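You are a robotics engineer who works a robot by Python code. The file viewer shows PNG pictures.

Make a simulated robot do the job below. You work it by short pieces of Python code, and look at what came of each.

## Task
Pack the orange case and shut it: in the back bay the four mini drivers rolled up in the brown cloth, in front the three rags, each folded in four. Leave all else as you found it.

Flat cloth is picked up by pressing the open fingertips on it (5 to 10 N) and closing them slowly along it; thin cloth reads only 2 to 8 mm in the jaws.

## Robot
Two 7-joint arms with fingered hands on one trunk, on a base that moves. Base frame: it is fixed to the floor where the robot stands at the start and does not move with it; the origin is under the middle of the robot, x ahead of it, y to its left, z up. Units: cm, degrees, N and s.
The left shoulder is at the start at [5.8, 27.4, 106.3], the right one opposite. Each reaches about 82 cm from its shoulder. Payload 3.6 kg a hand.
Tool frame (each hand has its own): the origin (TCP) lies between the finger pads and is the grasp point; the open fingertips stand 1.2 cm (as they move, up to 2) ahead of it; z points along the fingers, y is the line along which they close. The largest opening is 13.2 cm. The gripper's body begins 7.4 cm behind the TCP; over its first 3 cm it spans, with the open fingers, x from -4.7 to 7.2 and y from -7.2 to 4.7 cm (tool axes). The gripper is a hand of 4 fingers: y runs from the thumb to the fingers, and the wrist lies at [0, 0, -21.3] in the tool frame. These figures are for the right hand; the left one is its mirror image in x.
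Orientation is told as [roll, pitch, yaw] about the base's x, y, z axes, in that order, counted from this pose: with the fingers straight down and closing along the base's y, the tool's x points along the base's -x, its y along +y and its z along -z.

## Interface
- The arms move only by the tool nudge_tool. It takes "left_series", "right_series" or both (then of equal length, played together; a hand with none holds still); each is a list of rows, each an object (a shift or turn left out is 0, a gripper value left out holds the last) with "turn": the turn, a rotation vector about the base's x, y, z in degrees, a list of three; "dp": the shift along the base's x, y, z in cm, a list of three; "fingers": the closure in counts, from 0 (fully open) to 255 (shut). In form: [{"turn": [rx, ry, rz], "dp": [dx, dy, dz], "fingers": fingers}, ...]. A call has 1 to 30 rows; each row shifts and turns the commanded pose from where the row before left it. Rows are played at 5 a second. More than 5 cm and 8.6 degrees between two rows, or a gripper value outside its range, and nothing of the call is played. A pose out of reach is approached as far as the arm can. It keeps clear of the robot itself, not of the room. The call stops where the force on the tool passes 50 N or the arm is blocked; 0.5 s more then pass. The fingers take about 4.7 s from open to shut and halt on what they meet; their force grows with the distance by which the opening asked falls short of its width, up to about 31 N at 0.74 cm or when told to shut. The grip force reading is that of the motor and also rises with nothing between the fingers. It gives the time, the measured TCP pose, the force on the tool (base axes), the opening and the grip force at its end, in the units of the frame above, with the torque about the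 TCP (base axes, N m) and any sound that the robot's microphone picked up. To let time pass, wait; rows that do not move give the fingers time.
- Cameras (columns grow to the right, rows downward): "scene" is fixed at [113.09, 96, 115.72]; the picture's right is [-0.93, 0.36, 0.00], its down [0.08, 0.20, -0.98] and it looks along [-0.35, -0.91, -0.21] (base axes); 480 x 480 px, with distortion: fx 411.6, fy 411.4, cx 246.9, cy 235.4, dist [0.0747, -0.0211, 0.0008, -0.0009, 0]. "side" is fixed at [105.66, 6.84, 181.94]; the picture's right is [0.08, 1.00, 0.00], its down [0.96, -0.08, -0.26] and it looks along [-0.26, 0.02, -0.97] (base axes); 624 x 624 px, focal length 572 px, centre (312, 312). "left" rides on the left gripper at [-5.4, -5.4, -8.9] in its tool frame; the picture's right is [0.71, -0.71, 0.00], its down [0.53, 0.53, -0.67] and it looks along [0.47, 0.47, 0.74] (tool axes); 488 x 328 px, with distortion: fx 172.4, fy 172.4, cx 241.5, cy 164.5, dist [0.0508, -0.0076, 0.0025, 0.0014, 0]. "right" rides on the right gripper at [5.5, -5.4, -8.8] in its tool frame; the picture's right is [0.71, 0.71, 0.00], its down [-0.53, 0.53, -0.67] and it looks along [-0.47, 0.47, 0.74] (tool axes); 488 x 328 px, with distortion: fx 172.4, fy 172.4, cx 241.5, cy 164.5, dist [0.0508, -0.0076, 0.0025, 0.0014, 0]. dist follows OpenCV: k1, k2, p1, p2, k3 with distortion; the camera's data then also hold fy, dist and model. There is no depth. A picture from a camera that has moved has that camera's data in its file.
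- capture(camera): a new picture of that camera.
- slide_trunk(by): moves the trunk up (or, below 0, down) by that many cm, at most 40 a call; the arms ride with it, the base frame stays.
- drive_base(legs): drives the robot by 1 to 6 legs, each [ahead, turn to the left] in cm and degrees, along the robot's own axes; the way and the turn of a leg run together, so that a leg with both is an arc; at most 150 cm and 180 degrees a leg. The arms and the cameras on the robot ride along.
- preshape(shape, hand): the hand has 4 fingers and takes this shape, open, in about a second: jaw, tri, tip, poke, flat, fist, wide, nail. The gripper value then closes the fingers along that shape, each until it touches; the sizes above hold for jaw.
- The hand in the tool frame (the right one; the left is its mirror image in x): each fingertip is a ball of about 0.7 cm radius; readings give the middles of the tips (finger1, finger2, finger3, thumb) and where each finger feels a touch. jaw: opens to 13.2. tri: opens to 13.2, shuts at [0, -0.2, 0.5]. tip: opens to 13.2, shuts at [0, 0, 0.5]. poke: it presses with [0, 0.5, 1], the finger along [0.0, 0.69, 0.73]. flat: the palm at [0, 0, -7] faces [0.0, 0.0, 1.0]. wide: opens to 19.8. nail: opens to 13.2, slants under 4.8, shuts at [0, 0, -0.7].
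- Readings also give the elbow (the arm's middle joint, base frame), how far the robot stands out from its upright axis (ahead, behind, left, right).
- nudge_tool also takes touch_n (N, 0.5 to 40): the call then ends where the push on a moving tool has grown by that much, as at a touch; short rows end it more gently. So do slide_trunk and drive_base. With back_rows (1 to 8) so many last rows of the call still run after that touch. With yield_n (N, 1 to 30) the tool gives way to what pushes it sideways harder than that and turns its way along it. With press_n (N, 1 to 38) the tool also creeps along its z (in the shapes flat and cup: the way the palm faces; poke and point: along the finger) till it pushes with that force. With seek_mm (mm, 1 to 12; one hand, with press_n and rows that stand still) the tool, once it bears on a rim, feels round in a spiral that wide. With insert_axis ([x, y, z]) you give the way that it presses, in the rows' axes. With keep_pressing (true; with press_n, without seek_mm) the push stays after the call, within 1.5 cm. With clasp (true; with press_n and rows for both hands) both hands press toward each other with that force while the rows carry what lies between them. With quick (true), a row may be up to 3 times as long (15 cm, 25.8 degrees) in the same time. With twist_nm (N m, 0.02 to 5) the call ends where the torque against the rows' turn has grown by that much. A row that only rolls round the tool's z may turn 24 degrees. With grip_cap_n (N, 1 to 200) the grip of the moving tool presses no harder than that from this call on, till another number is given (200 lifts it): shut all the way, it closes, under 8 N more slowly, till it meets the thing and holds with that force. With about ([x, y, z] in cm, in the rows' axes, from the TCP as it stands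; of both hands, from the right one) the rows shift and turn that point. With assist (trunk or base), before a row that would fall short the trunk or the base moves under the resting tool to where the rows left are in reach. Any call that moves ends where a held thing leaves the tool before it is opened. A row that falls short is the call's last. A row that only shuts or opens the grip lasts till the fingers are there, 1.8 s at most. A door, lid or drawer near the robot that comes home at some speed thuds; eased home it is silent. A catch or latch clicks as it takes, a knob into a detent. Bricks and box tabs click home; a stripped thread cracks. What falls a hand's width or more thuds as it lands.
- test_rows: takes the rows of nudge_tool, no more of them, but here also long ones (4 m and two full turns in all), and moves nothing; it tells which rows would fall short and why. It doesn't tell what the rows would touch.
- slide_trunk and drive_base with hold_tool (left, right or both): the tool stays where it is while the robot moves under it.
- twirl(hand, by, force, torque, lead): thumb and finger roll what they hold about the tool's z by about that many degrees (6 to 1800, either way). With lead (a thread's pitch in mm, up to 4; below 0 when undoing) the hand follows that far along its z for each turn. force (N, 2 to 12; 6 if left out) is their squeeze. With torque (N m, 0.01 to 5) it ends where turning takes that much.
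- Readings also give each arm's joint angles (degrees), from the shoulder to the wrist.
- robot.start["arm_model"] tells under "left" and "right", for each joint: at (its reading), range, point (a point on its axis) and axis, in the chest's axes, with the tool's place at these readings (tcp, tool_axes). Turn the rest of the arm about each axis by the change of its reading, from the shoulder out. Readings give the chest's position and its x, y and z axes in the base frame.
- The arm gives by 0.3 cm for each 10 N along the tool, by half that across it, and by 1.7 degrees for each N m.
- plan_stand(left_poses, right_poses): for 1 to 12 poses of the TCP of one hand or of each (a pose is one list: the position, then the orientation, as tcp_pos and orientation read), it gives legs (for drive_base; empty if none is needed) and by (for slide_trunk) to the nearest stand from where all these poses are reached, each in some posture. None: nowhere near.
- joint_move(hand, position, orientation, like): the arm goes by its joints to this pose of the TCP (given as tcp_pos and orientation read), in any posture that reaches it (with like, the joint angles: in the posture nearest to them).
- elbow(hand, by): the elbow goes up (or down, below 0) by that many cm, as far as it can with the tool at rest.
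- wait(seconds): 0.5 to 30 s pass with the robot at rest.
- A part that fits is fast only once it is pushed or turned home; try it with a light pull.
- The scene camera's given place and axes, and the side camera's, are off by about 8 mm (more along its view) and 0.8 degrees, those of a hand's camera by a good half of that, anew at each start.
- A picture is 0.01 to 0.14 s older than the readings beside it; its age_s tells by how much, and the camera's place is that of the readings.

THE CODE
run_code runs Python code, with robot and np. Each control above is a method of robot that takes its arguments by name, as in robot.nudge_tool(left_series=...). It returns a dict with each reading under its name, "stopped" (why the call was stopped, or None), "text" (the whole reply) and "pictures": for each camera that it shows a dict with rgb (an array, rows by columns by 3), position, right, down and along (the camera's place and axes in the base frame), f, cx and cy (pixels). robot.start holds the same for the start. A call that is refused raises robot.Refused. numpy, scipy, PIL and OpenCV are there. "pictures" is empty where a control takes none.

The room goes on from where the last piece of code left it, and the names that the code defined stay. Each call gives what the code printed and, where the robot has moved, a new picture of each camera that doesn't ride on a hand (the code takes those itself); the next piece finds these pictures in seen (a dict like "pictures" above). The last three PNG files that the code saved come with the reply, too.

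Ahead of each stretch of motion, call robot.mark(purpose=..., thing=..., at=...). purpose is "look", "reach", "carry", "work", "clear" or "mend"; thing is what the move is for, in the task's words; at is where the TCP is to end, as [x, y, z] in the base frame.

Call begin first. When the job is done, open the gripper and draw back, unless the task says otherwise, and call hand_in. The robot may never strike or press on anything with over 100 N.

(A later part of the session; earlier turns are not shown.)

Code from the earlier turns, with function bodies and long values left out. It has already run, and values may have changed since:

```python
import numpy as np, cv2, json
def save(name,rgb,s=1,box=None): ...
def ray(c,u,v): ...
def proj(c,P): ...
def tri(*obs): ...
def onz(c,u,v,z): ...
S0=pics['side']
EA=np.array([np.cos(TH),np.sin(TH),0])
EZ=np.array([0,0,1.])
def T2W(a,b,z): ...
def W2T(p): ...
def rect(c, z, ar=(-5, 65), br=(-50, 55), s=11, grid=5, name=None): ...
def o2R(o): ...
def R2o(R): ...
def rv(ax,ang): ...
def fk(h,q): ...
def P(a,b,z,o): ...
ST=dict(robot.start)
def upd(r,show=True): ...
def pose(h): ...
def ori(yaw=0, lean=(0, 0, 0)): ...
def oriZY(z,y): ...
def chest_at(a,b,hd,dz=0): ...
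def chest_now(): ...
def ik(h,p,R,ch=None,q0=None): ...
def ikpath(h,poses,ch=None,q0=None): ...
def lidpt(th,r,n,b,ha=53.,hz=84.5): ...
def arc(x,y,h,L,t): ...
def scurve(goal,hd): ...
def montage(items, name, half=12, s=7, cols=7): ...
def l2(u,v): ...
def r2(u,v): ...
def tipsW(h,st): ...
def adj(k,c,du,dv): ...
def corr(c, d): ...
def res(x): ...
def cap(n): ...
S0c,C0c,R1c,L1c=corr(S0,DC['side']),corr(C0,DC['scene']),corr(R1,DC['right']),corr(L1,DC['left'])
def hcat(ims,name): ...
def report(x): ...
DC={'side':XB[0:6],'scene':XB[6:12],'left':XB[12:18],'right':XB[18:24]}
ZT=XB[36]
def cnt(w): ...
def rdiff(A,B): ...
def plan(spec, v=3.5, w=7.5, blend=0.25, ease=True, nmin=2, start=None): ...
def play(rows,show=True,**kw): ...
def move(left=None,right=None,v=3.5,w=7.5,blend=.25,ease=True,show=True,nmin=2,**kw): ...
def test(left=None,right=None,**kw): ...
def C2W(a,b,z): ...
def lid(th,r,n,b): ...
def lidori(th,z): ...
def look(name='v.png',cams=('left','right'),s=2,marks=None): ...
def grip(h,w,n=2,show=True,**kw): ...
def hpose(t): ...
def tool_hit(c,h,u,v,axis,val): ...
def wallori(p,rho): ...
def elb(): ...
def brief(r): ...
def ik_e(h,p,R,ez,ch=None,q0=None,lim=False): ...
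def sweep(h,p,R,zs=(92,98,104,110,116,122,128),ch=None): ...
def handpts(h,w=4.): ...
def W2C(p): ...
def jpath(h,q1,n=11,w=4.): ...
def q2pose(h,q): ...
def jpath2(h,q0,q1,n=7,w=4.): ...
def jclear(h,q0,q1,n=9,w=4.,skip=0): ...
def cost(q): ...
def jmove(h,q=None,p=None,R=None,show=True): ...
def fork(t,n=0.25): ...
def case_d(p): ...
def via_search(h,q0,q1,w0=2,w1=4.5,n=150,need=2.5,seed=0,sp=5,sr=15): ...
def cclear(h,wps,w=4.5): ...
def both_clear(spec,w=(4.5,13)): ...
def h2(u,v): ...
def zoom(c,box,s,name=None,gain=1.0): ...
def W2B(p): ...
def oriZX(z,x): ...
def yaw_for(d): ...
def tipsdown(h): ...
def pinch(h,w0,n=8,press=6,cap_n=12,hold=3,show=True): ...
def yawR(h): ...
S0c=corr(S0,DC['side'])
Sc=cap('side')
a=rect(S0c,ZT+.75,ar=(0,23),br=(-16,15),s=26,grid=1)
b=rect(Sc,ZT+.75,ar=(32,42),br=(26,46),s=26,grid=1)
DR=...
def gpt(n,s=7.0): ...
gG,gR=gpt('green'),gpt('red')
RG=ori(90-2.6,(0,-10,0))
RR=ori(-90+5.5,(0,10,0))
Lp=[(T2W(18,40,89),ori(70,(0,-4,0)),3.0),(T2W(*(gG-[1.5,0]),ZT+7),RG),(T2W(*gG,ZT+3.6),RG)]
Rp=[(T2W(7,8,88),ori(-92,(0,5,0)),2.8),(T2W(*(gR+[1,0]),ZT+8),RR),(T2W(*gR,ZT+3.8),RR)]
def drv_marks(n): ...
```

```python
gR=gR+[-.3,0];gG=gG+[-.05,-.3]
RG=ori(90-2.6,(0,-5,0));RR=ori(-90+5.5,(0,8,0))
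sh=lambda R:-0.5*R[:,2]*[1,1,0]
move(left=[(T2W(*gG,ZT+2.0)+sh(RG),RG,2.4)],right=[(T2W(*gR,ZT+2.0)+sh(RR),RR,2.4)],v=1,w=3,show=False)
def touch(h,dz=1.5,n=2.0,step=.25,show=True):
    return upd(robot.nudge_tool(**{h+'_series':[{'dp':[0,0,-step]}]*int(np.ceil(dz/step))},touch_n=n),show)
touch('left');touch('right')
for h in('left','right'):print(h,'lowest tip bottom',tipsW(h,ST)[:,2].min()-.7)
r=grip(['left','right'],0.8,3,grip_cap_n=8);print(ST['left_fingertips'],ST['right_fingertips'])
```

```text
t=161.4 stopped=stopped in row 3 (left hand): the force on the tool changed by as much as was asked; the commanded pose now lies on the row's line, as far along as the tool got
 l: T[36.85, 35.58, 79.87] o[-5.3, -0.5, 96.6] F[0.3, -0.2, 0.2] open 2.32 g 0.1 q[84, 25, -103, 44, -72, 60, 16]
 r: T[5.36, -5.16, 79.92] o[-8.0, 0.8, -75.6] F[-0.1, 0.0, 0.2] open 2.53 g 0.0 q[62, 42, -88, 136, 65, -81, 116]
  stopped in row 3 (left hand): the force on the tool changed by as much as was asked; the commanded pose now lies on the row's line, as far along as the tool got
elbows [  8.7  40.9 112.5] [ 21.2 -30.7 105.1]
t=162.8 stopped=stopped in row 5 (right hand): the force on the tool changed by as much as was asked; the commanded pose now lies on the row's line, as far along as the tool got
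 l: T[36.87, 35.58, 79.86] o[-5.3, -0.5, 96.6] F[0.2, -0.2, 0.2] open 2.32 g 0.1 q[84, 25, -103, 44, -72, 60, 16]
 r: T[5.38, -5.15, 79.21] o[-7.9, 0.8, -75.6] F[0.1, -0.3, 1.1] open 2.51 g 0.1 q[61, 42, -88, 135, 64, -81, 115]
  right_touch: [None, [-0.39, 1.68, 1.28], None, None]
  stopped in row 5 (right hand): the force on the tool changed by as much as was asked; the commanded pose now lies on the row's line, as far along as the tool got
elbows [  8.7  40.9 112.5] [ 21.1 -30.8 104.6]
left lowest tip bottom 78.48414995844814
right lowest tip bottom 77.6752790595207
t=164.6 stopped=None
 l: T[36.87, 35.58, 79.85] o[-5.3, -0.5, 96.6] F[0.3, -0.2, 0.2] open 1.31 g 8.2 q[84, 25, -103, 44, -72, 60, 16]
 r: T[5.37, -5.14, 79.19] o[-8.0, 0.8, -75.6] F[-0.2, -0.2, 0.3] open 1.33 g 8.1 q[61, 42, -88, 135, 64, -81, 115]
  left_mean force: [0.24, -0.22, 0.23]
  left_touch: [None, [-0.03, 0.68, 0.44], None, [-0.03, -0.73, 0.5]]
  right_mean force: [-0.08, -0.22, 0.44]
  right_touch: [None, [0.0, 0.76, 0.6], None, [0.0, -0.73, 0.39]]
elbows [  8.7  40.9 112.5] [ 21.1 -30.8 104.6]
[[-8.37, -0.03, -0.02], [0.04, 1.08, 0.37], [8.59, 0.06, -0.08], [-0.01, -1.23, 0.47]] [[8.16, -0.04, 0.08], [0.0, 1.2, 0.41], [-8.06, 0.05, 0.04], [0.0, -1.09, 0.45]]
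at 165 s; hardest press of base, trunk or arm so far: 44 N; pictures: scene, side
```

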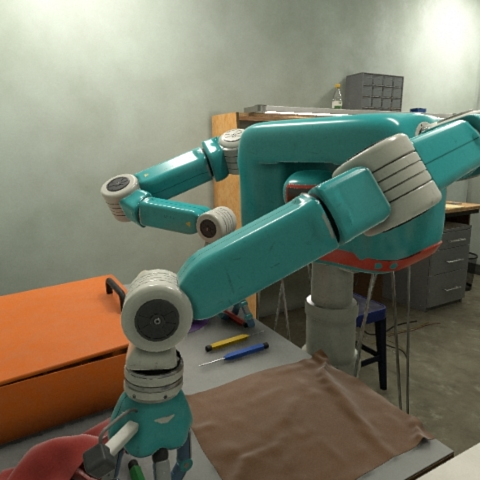

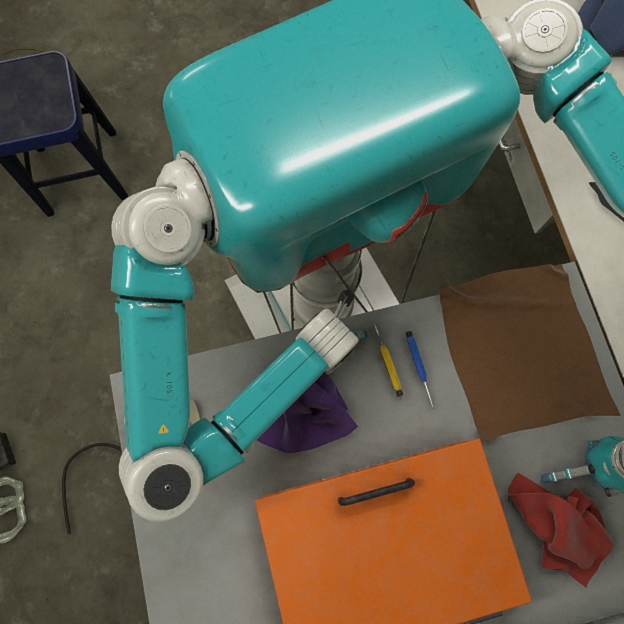

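```python
pl,Rl=pose('left');pr,Rr=pose('right')
tG=T2W(21.3,33.3,pl[2]+0.2)
robot.mark(purpose='carry',thing='green mini driver onto the brown cloth',at=tG.tolist())
RGp=ori(90,(0,-3,0))
Lp=[(pl+3.5*EZ,Rl),(tG+3.5*EZ+2*EA,RGp),(tG,RGp)]
Rp=[(pr+3.5*EZ,Rr),(T2W(9,3,ZT+8),ori(-88,(0,4,0))),(T2W(10,6,ZT+8),ori(-90,(0,2,0)))]
move(left=Lp,right=Rp,v=2.6)
V=look(s=2)
```

```text
t=167.2 stopped=None
 l: T[21.25, 33.29, 80.07] o[-3.0, 0.3, 99.3] F[0.4, -0.2, -0.1] open 1.31 g 8.1 q[92, 46, -114, 98, -89, 48, 55]
 r: T[10.01, 6.02, 85.93] o[-2.1, 0.1, -81.0] F[-0.1, -0.1, -0.2] open 1.33 g 7.8 q[74, 27, -78, 120, 75, -88, 121]
  left_touch: [None, [-0.06, 0.7, 0.52], None, [-0.03, -0.78, 0.47]]
  right_touch: [None, [-0.03, 0.75, 0.47], None, [0.02, -0.66, 0.48]]
elbows [  4.4  49.3 119.8] [ 23.1 -20.1 108.6]
at 167 s; hardest press of base, trunk or arm so far: 44 N; pictures: scene, side, v.png
```

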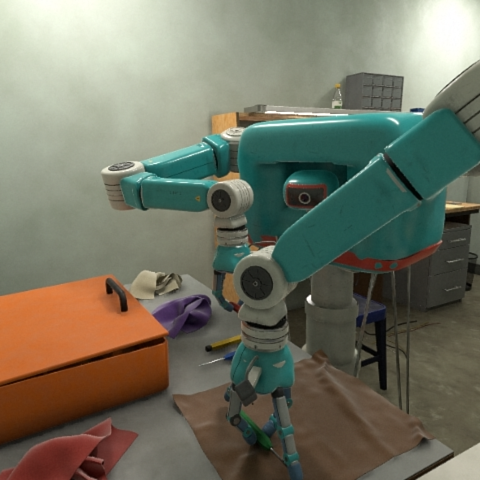

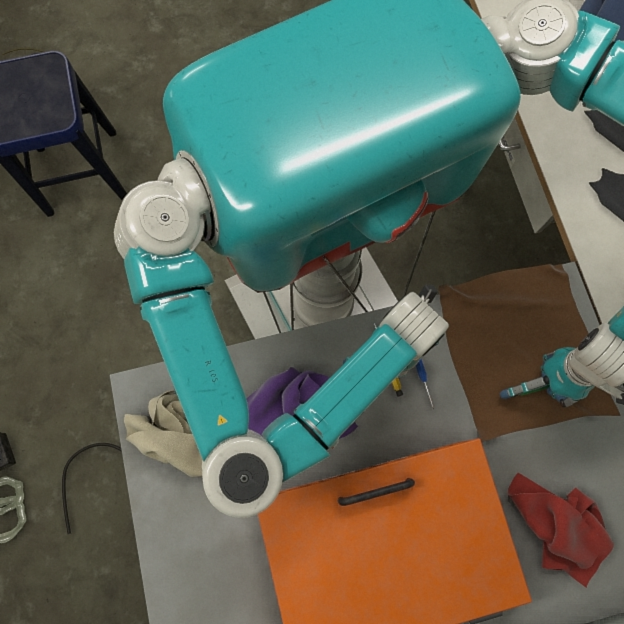

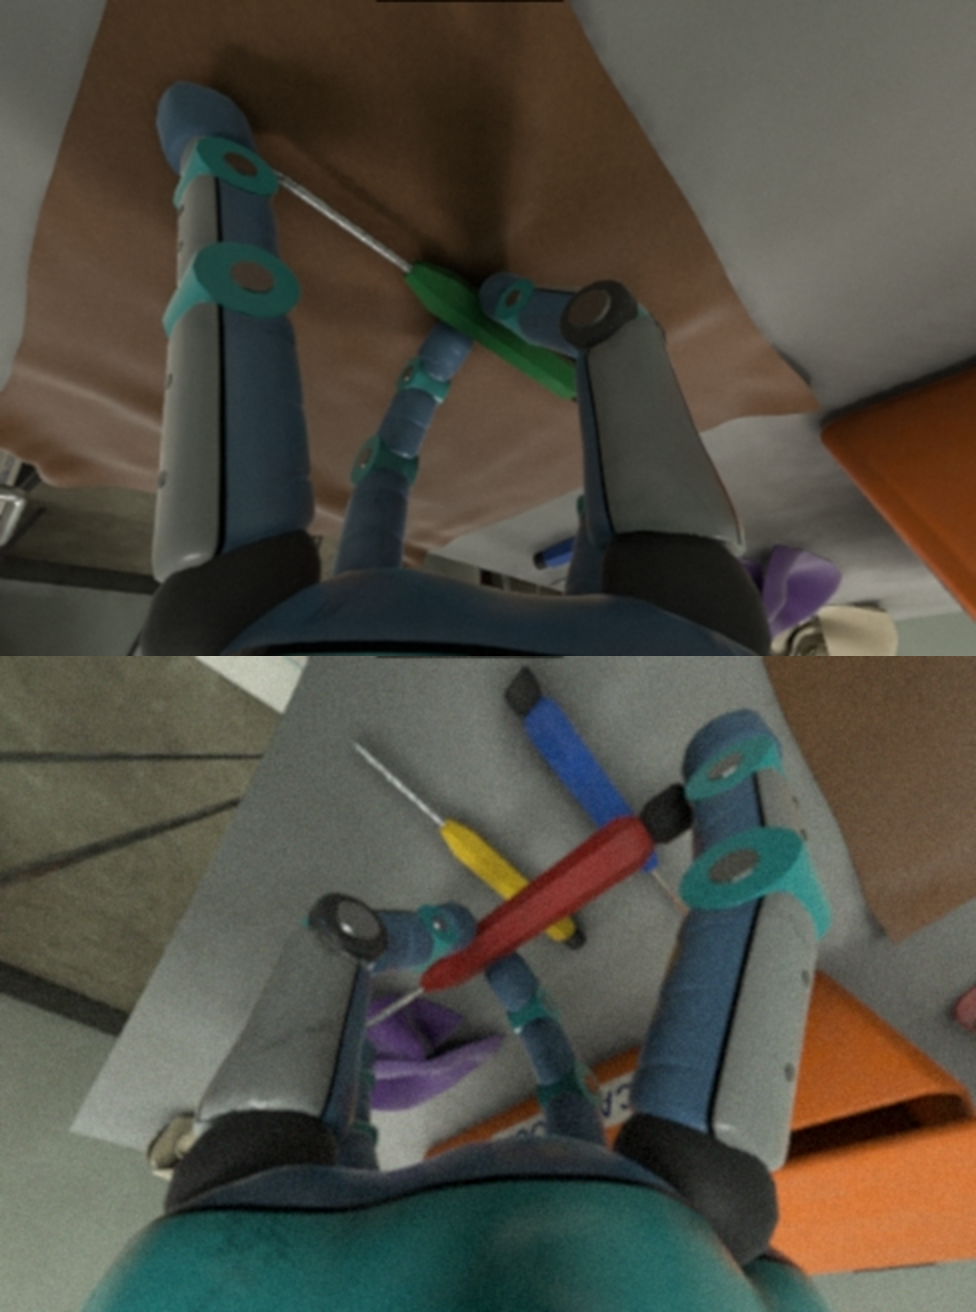

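```python
robot.mark(purpose='clear',thing='green mini driver',at=T2W(28,42,ZT+12).tolist())
grip('left',2.4,1,show=False)
pl,Rl=pose('left')
move(left=[(pl+4*EZ,Rl),(T2W(30,41,ZT+12),ori(125))],v=2.8,show=False)
tR=T2W(18.0,30.3,pr[2]+0.35)
robot.mark(purpose='carry',thing='red mini driver onto the brown cloth',at=tR.tolist())
upd(robot.drive_base(legs=[[0,6.5]]));print(ST['robot x, y, heading'],W2T([*ST['robot x, y, heading'][:2],0]))
RRp=ori(-90,(0,-2,0))
for a_ in(18,15,12): r=test(right=[(T2W(a_-1,26,ZT+6),RRp),(T2W(a_,30.3,ZT+4.5),RRp),(T2W(a_,30.3,ZT+1.7),RRp)])
```

```text
t=172.3 stopped=None
 l: T[25.43, 45.62, 89.87] o[0.2, 0.0, 140.4] F[0.2, 0.1, 0.2] open 2.39 g 0.1 q[96, 46, -107, 72, -67, 66, 58]
 r: T[9.49, 8.59, 85.94] o[-2.1, 0.1, -74.4] F[-0.2, 0.0, 0.0] open 1.33 g 8.1 q[74, 27, -78, 120, 75, -88, 121]
  right_touch: [None, [-0.02, 0.83, 0.51], None, [0.03, -0.67, 0.56]]
elbows [ -1.   50.6 122.1] [ 25.5 -15.9 108.6]
[60.43, 13.37, 29.9] [-18.51499301   1.82121771   0.        ]
10 rows: right hand would fall short: row 8, 9, 10 (row 8: the arm would meet the robot's body; short by 1.2 cm and 0.0 degrees; the last pose is in reach with the trunk moved by -35.0 cm; with assist the robot looks for a place from which the rows are in reach)
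right fingertips at the last pose, as now bent (base frame): [[90.8, 54.8, 79.1], [93.2, 47.5, 79.2], [93.2, 39.8, 79.1], [90.9, 47.1, 79.1]]
10 rows: right hand would fall short: row 8, 9, 10 (row 8: the arm would meet the robot's body; short by 1.4 cm and 0.0 degrees; the last pose is in reach with the trunk moved by -35.0 cm; with assist the robot looks for a place from which the rows are in reach)
right fingertips at the last pose, as now bent (base frame): [[87.8, 54.3, 79.1], [90.2, 47.0, 79.2], [90.2, 39.3, 79.1], [87.9, 46.6, 79.1]]
10 rows: right hand would fall short: row 8, 9, 10 (row 8: the arm would meet the robot's body; short by 2.1 cm and 0.0 degrees; the last pose is in reach with the trunk moved by -35.0 cm; with assist the robot looks for a place from which the rows are in reach)
right fingertips at the last pose, as now bent (base frame): [[84.9, 53.8, 79.1], [87.2, 46.5, 79.1], [87.3, 38.8, 79.1], [85.0, 46.2, 79.1]]
at 172 s; hardest press of base, trunk or arm so far: 44 N; pictures: scene, side
```

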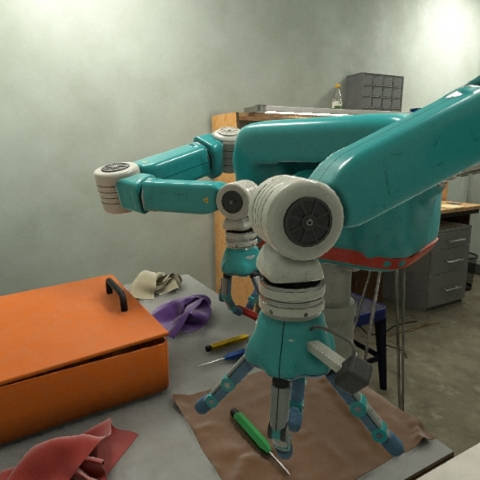

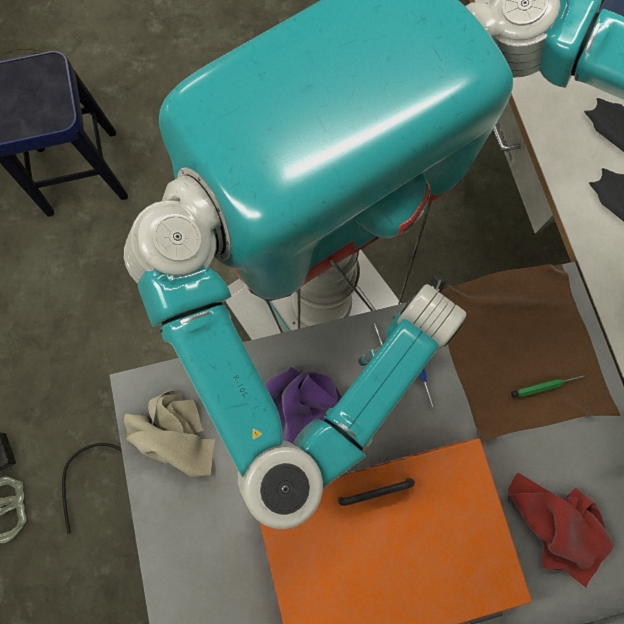

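```python
RRp=ori(-90,(7,-2,0));zpl=ZT+2.35
def place_path(a_,R,b_=30.2): return [(T2W(a_-1.5,b_-5,ZT+6.5),R),(T2W(a_,b_,ZT+4.6),R),(T2W(a_,b_,zpl),R)]
ok=[ 'every row' in test(right=place_path(a_,RRp))['text'] for a_ in(12,15,18.1)]
if ok[2]:
    both_clear({'right':place_path(18.1,RRp)},(2.4,1.4))
    move(right=place_path(18.1,RRp),v=2.8);grip('right',2.2,1,show=False);V=look(cams=('right',))
```

```text
10 rows: right hand would fall short: row 10 (row 10: the arm would meet the robot's body; short by 0.3 cm and 0.0 degrees; the last pose is in reach with the trunk moved by -5.0 cm; with assist the robot looks for a place from which the rows are in reach)
right fingertips at the last pose, as now bent (base frame): [[84.8, 53.7, 80.7], [87.2, 46.5, 79.8], [87.3, 38.8, 78.8], [85.0, 46.1, 79.7]]
10 rows: every row is in reach
right fingertips at the last pose, as now bent (base frame): [[87.8, 54.2, 80.7], [90.2, 46.9, 79.8], [90.3, 39.3, 78.9], [88.0, 46.6, 79.7]]
10 rows: every row is in reach
right fingertips at the last pose, as now bent (base frame): [[90.9, 54.7, 80.7], [93.3, 47.4, 79.8], [93.3, 39.8, 78.8], [91.0, 47.1, 79.7]]
min hands, caseL, caseR, tableL, tableR [ 8.8 22.3  9.  10.8  0.9]
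t=175.1 stopped=None
 l: T[25.43, 45.64, 89.86] o[0.2, 0.1, 140.4] F[0.4, -0.1, 0.3] open 2.39 g 0.1 q[96, 46, -107, 72, -67, 66, 58]
 r: T[18.13, 30.19, 80.2] o[2.1, 7.1, -80.7] F[-0.2, -0.2, -0.1] open 1.33 g 7.9 q[78, -5, -76, 54, 71, -74, 95]
  right_touch: [None, [0.05, 0.8, 0.56], None, [0.08, -0.67, 0.53]]
elbows [ -1.1  50.6 122.1] [ 16.7  -0.9 106.7]
at 176 s; hardest press of base, trunk or arm so far: 44 N; pictures: scene, side, v.png
```

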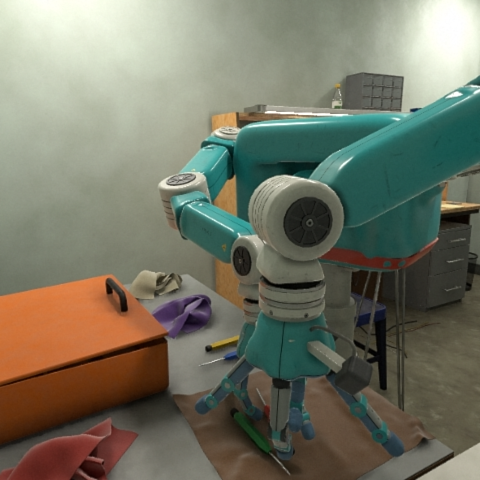

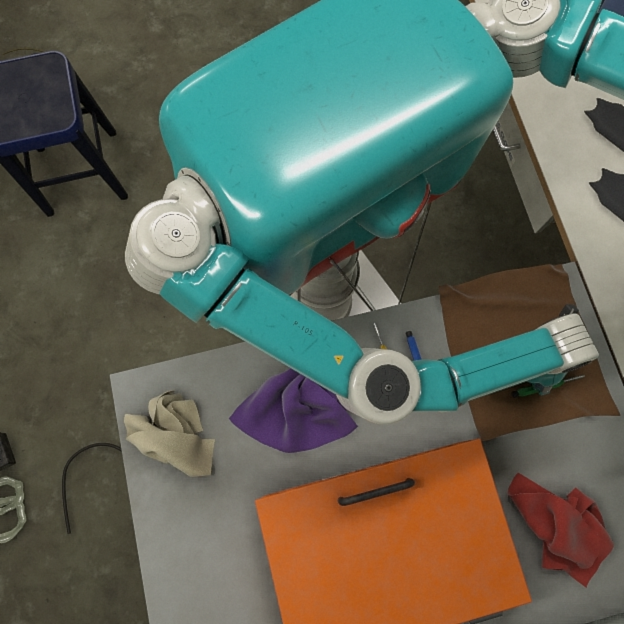

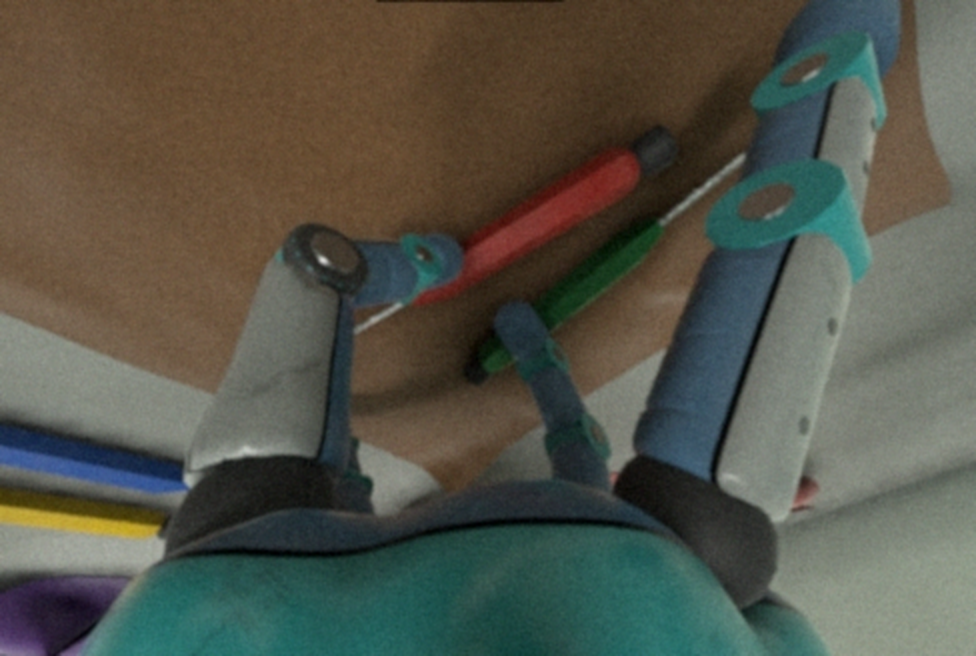

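```python
def to_driver(n,yaw):
    g=gpt(n);R=ori(yaw);pr,Rr=pose('right')
    robot.mark(purpose='reach',thing=n+' mini driver',at=T2W(*g,ZT+1.3).tolist())
    Rp=[(pr+3.5*EZ,Rr,2.6),(T2W(g[0]+1,g[1]+3,ZT+6.5),R),(T2W(*g,ZT+3.6),R)]
    move(right=Rp,v=3.2);return look(cams=('right',),marks=drv_marks(n))
V=to_driver('blue',1.7)
Sc=cap('side');rect(Sc,ZT+.9,ar=(8,30),br=(16,47),s=26,grid=1,name='t.png')
```

```text
t=180.1 stopped=None
 l: T[25.43, 45.63, 89.87] o[0.2, 0.0, 140.4] F[0.4, -0.2, 0.3] open 2.39 g 0.0 q[96, 46, -107, 72, -67, 66, 58]
 r: T[12.69, 11.77, 81.53] o[-0.1, -0.1, 10.6] F[-0.2, -0.1, 0.2] open 2.76 g 0.0 q[78, 23, -87, 108, 74, -78, 31]
elbows [ -1.1  50.6 122. ] [ 25.2 -13.5 109.6]
at 180 s; hardest press of base, trunk or arm so far: 44 N; pictures: scene, side, v.png, t.png
```

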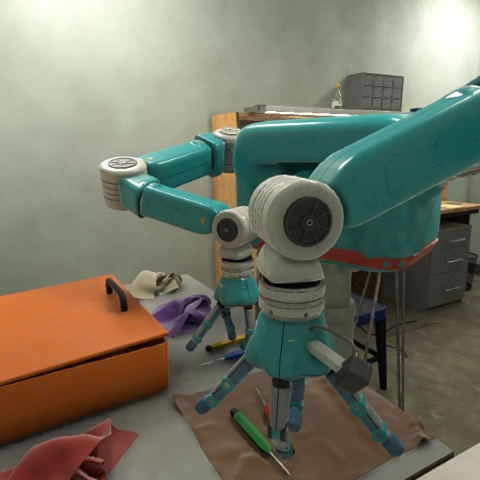

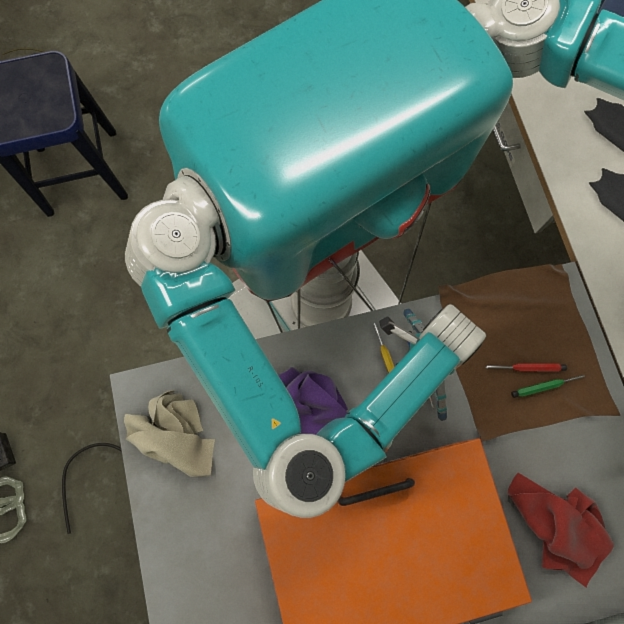

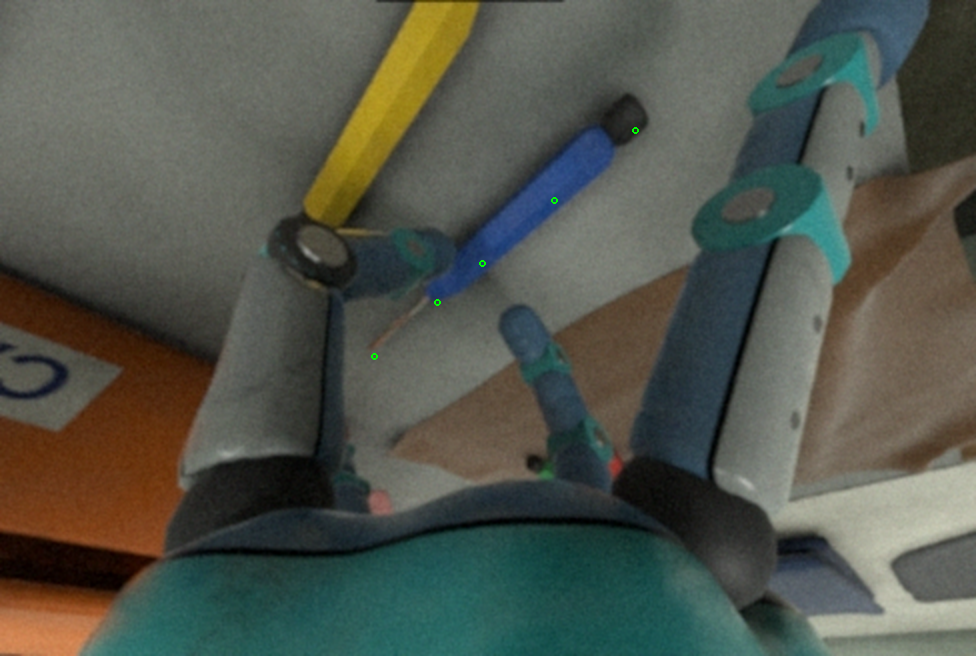

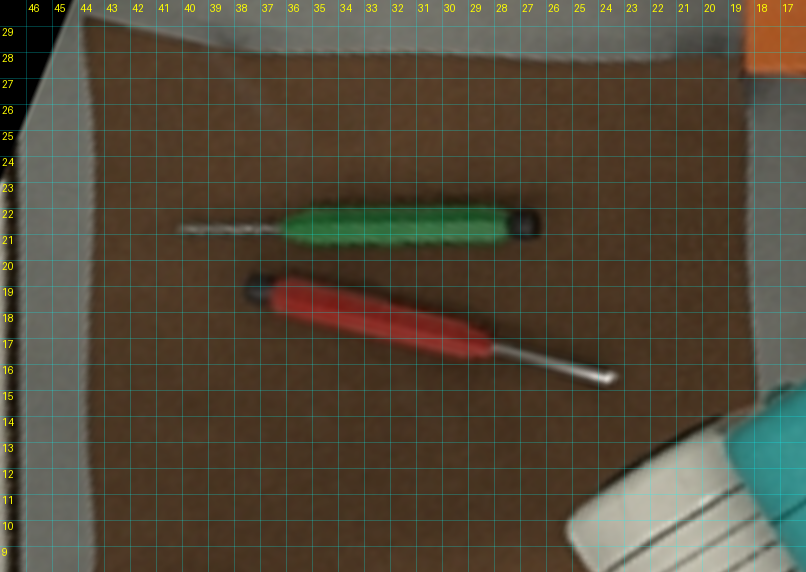

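```python
def pick_place(n,yaw,yaw2,a_,corr_=(0,-.25),b_=30.0):
    g=gpt(n)+corr_;R=ori(yaw)
    move(right=[(T2W(*g,ZT+1.25),R)],v=1.0,show=False)
    r=grip('right',0.9,1,grip_cap_n=6);
    if not(1.0<ST['right_opening']<1.7): return None
    pr,Rr=pose('right');R2=ori(yaw2,(8,-2,0));pp=place_path(a_,R2,b_);pp[-1]=(T2W(a_,b_,ZT+2.3),R2)
    robot.mark(purpose='carry',thing=n+' mini driver onto the brown cloth',at=pp[-1][0].tolist())
    r=move(right=[(pr+3.5*EZ,Rr)]+pp,v=3.2,w=8)
    if r['stopped'] is None: grip('right',2.3,1,show=False)
    return look(cams=('right',))
V=pick_place('blue',1.7,-90,14.4)
```

```text
t=182.9 stopped=None
 l: T[25.44, 45.64, 89.85] o[0.2, 0.0, 140.4] F[0.4, -0.2, 0.3] open 2.39 g 0.1 q[96, 46, -107, 72, -67, 66, 58]
 r: T[12.7, 11.49, 79.13] o[-0.2, -0.1, 10.6] F[0.0, -0.2, 0.2] open 1.38 g 6.2 q[76, 22, -89, 106, 71, -77, 30]
  left_mean force: [0.44, -0.13, 0.25]
  right_mean force: [-0.07, -0.1, 0.23]
  right_touch: [None, [-0.01, 0.71, 0.51], None, [-0.07, -0.79, 0.64]]
elbows [ -1.1  50.6 122. ] [ 24.9 -13.6 108.2]
t=187.1 stopped=None
 l: T[25.44, 45.64, 89.85] o[0.2, 0.0, 140.4] F[0.5, 0.0, 0.4] open 2.39 g 0.1 q[96, 46, -107, 72, -67, 66, 58]
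 r: T[14.35, 30.0, 80.08] o[2.3, 8.0, -80.5] F[-0.1, -0.2, -0.1] open 1.33 g 5.6 q[76, -5, -76, 62, 66, -76, 102]
  right_touch: [None, [0.04, 0.63, 0.5], None, [-0.02, -0.85, 0.61]]
elbows [ -1.1  50.6 122.1] [ 16.7  -1.5 105.6]
at 188 s; hardest press of base, trunk or arm so far: 44 N; pictures: scene, side, v.png
```

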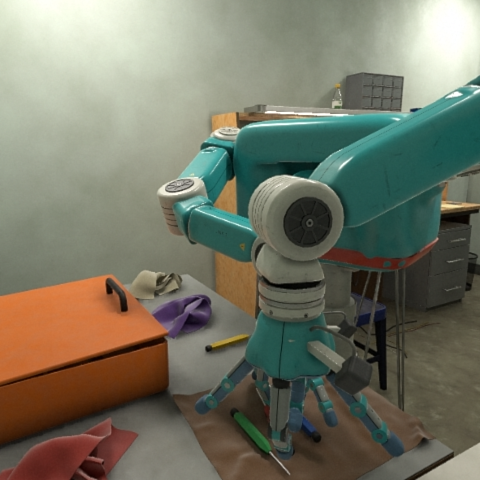

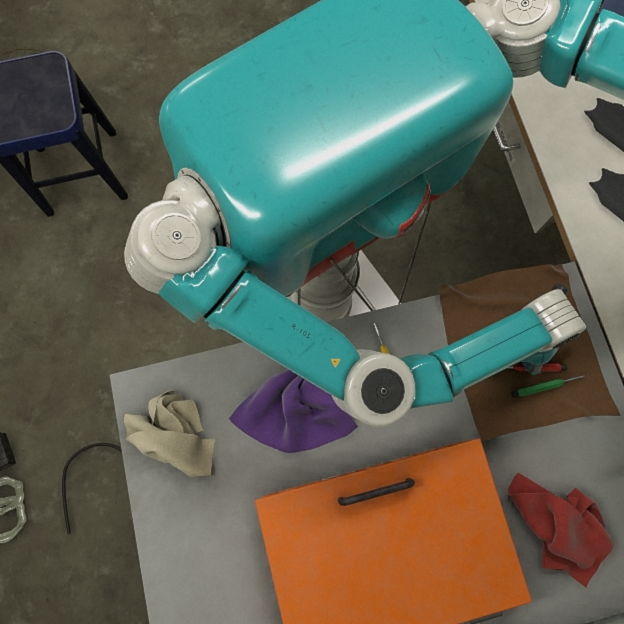

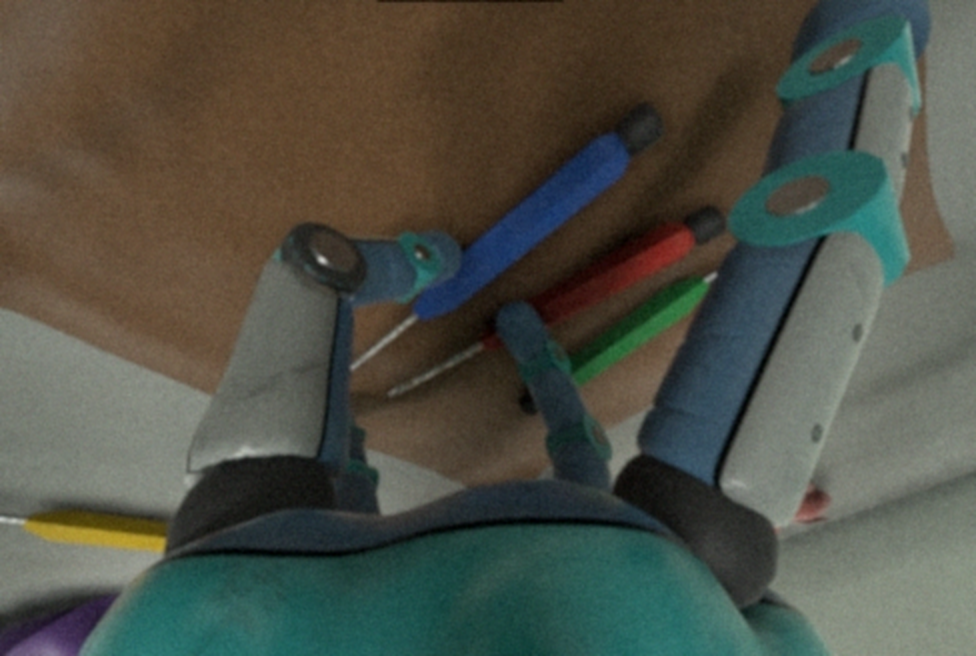

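```python
V=to_driver('yellow',4.1)
r=test(right=[(T2W(10,6,ZT+5),ori(4))]+place_path(11.4,ori(90,(8,-2,0)),29.6))
```

```text
t=192.2 stopped=None
 l: T[25.44, 45.63, 89.85] o[0.2, 0.0, 140.4] F[0.4, -0.1, 0.2] open 2.39 g 0.1 q[96, 46, -107, 72, -67, 66, 58]
 r: T[9.85, 6.41, 81.52] o[0.1, 0.3, 13.4] F[-0.1, -0.1, 0.1] open 2.53 g 0.1 q[75, 29, -89, 121, 69, -80, 36]
elbows [ -1.1  50.6 122. ] [ 25.8 -17.  108.9]
17 rows: every row is in reach
right fingertips at the last pose, as now bent (base frame): [[87.1, 36.0, 79.6], [83.6, 45.3, 79.5], [84.1, 54.4, 82.0], [87.6, 45.9, 79.6]]
at 192 s; hardest press of base, trunk or arm so far: 44 N; pictures: scene, side, v.png
```

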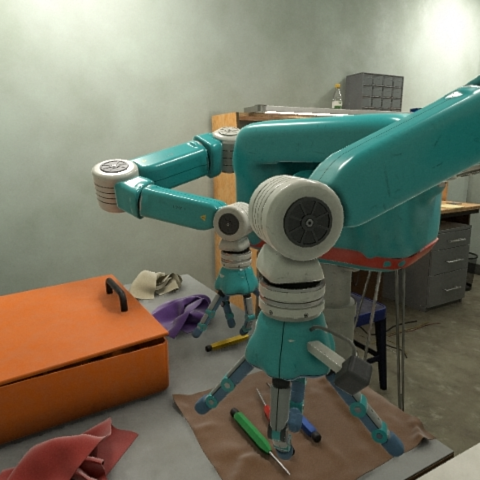

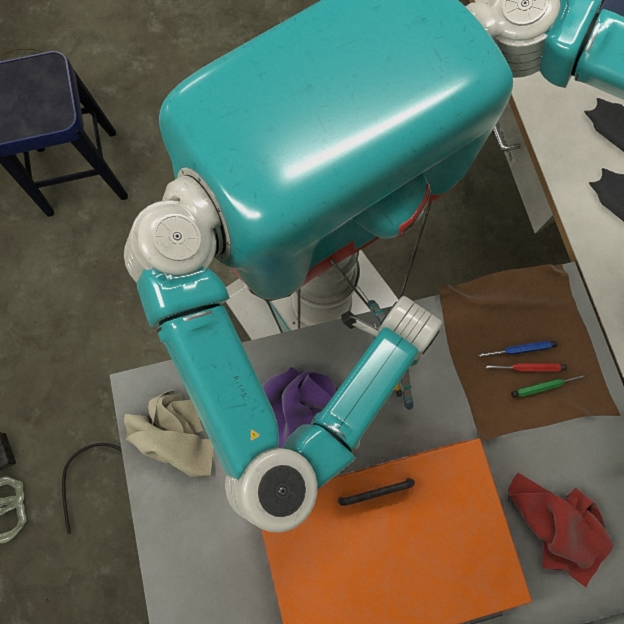

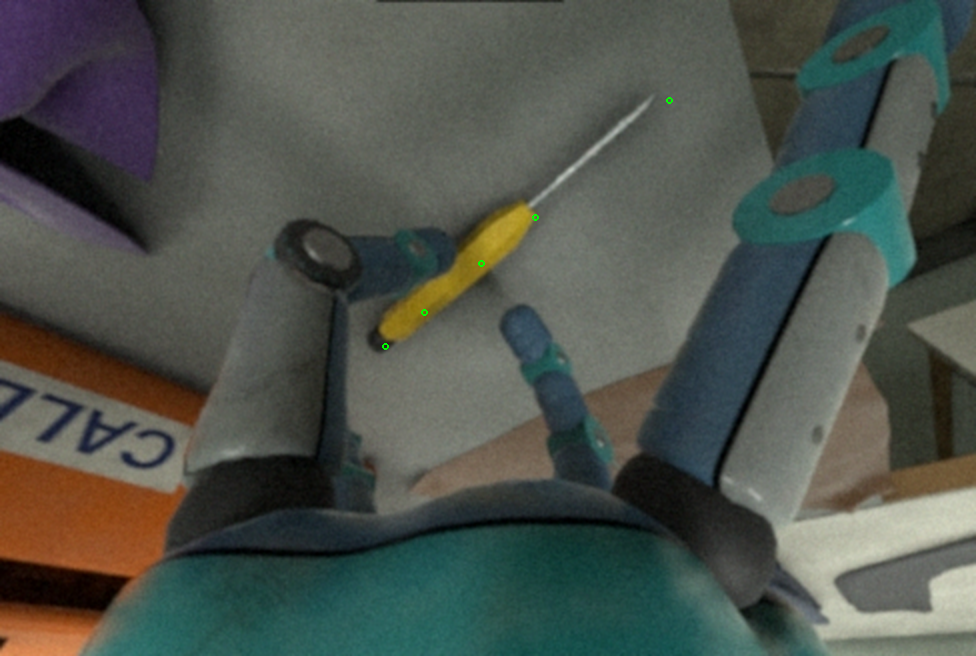

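```python
V=pick_place('yellow',4.1,90,11.4,b_=29.7)
```

```text
t=194.6 stopped=None
 l: T[25.44, 45.64, 89.85] o[0.2, 0.0, 140.4] F[0.1, -0.1, 0.3] open 2.39 g 0.0 q[96, 46, -107, 72, -67, 66, 58]
 r: T[9.84, 6.15, 79.11] o[-0.3, -0.1, 13.3] F[-0.2, -0.2, 0.2] open 1.29 g 6.4 q[73, 28, -91, 119, 66, -79, 35]
  left_mean force: [0.23, -0.09, 0.25]
  right_mean force: [-0.15, -0.2, 0.16]
  right_touch: [None, [-0.04, 0.77, 0.5], None, [0.03, -0.76, 0.43]]
elbows [ -1.1  50.6 122. ] [ 25.4 -17.  107.5]
t=198.4 stopped=None
 l: T[25.43, 45.64, 89.86] o[0.2, 0.1, 140.4] F[0.2, -0.1, 0.3] open 2.39 g 0.0 q[96, 46, -107, 72, -67, 66, 58]
 r: T[11.43, 29.73, 80.18] o[-1.8, -8.1, 99.2] F[0.0, -0.2, -0.2] open 1.24 g 5.6 q[85, -4, -89, 67, 79, -67, -69]
  right_touch: [[7.13, 0.06, 0.08], [0.0, 0.87, 0.52], None, [-0.04, -0.73, 0.5]]
elbows [ -1.1  50.6 122.1] [ 17.3  -0.4 109.7]
at 200 s; hardest press of base, trunk or arm so far: 44 N; pictures: scene, side, v.png
```

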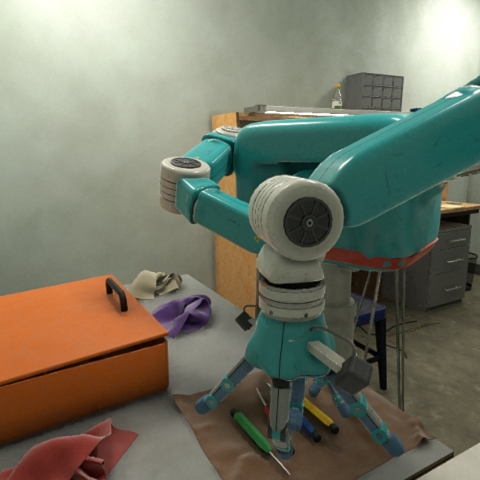

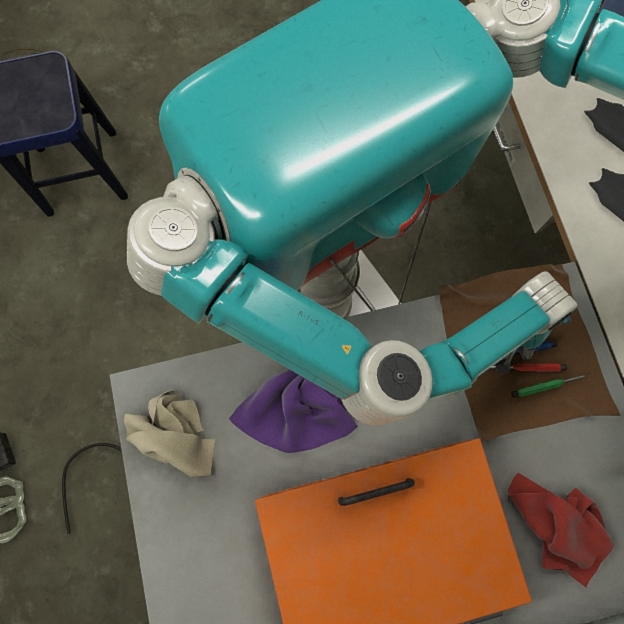

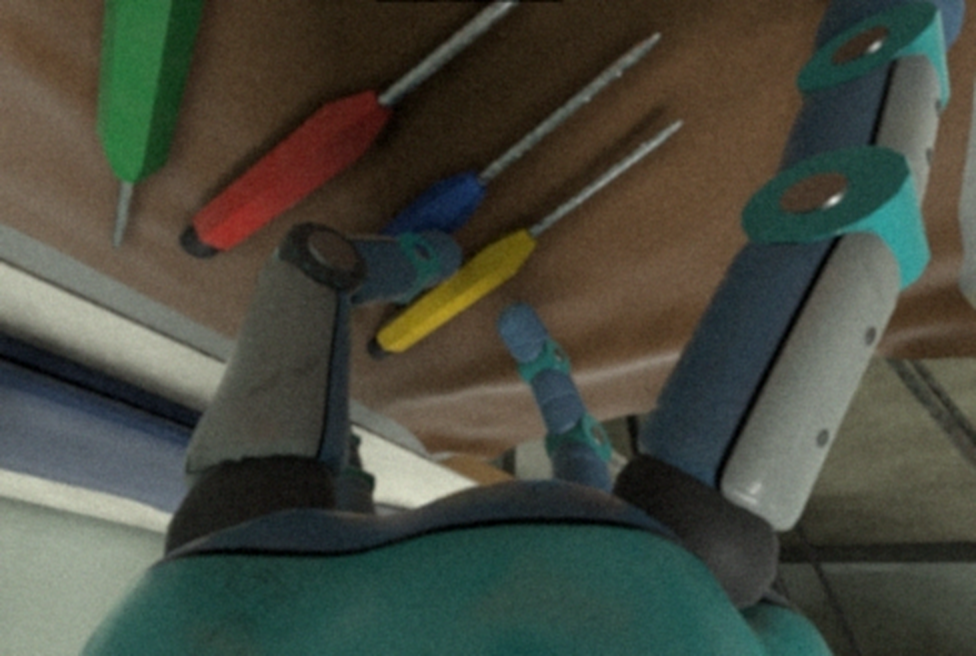

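```python
print('bench z',tri((S0c,585.3,111.5),(L1c,293.3,216.3)))
pr,Rr=pose('right')
eR=np.array([27.1,22.0]);eL=np.array([28.1,41.5])
Rp=[(pr+4*EZ,Rr,2.0),(T2W(24,24,ZT+8),ori(10)),(T2W(*eR,ZT+3.6),ori(0))]
Lp=[(T2W(26,45,ZT+11),ori(140),2.0),(T2W(27.5,42.5,ZT+7.5),ori(170)),(T2W(*eL,ZT+3.9),ori(170))]
both_clear({'left':Lp,'right':Rp},(2,2));r=test(left=Lp,right=Rp)
r2_=test(left=Lp+[(T2W(*eL,ZT+1.5),ori(170))],right=Rp+[(T2W(*(eR+[0,1]),ZT+1.2),ori(0))])
```

```text
bench z (array([29.41355627, 78.5667955 , 62.55792201]), [0.11, 0.11])
min hands, caseL, caseR, tableL, tableR [ 6.1 21.1  1.5  2.7  1.5]
16 rows: every row is in reach
left fingertips at the last pose, as now bent (base frame): [[90.7, 60.1, 82.5], [100.2, 58.1, 81.2], [109.4, 59.8, 82.3], [100.2, 61.7, 81.2]]
right fingertips at the last pose, as now bent (base frame): [[92.9, 39.0, 82.3], [102.0, 42.3, 80.9], [111.3, 41.9, 82.0], [102.5, 38.7, 80.9]]
17 rows: every row is in reach
left fingertips at the last pose, as now bent (base frame): [[90.7, 60.0, 80.2], [100.2, 58.1, 78.9], [109.4, 59.7, 80.0], [100.2, 61.7, 78.9]]
right fingertips at the last pose, as now bent (base frame): [[92.8, 40.0, 79.9], [101.9, 43.3, 78.5], [111.2, 43.0, 79.6], [102.4, 39.7, 78.5]]
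at 200 s; hardest press of base, trunk or arm so far: 44 N; pictures: scene, side
```

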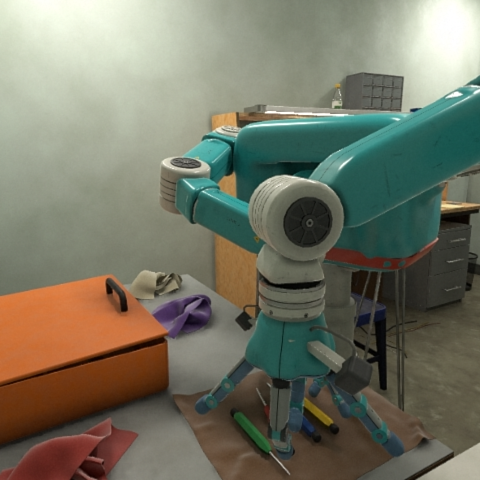

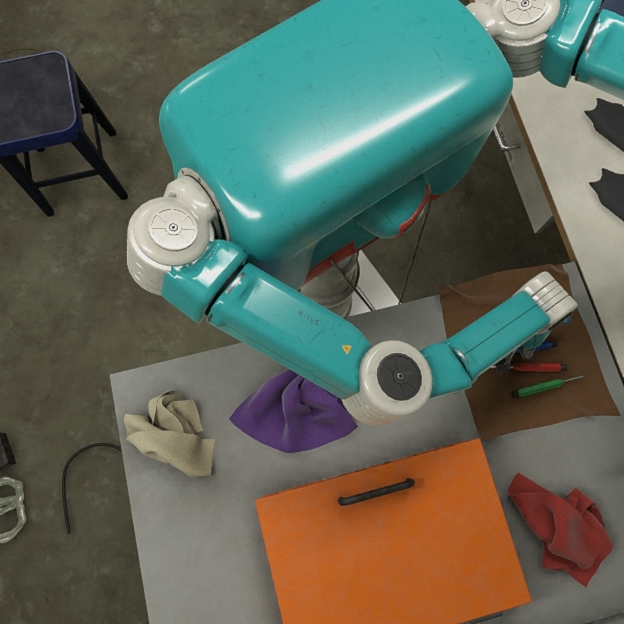

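```python
eR=np.array([26.8,22.0]);YR=-16;YL=170
Rp=[(pr+4*EZ,Rr,2.0),(T2W(24,24,ZT+8),ori(0)),(T2W(*eR,ZT+3.6),ori(YR))]
robot.mark(purpose='reach',thing='far edge of the brown cloth',at=T2W(*eR,ZT+1.2).tolist())
move(left=Lp,right=Rp)
def tipsdown(h,z=None): 
    t=tipsW(h,ST);return [np.r_[t[i,:2],ZT+.15 if z is None else z] for i in(0,1,2,3)]
V=look(s=2.2,marks=tipsdown('left')+tipsdown('right'))
```

```text
t=204.0 stopped=None
 l: T[28.09, 41.45, 81.71] o[-0.2, 0.1, 179.0] F[0.4, -0.1, 0.3] open 1.91 g 0.0 q[90, 33, -111, 60, -66, 59, 97]
 r: T[26.8, 21.96, 81.37] o[0.1, 0.1, -6.9] F[-0.2, -0.1, 0.1] open 2.0 g 0.2 q[83, 8, -84, 57, 86, -75, 12]
elbows [  2.9  46.  116.9] [ 21.8  -5.7 110.3]
at 204 s; hardest press of base, trunk or arm so far: 44 N; pictures: scene, side, v.png
```

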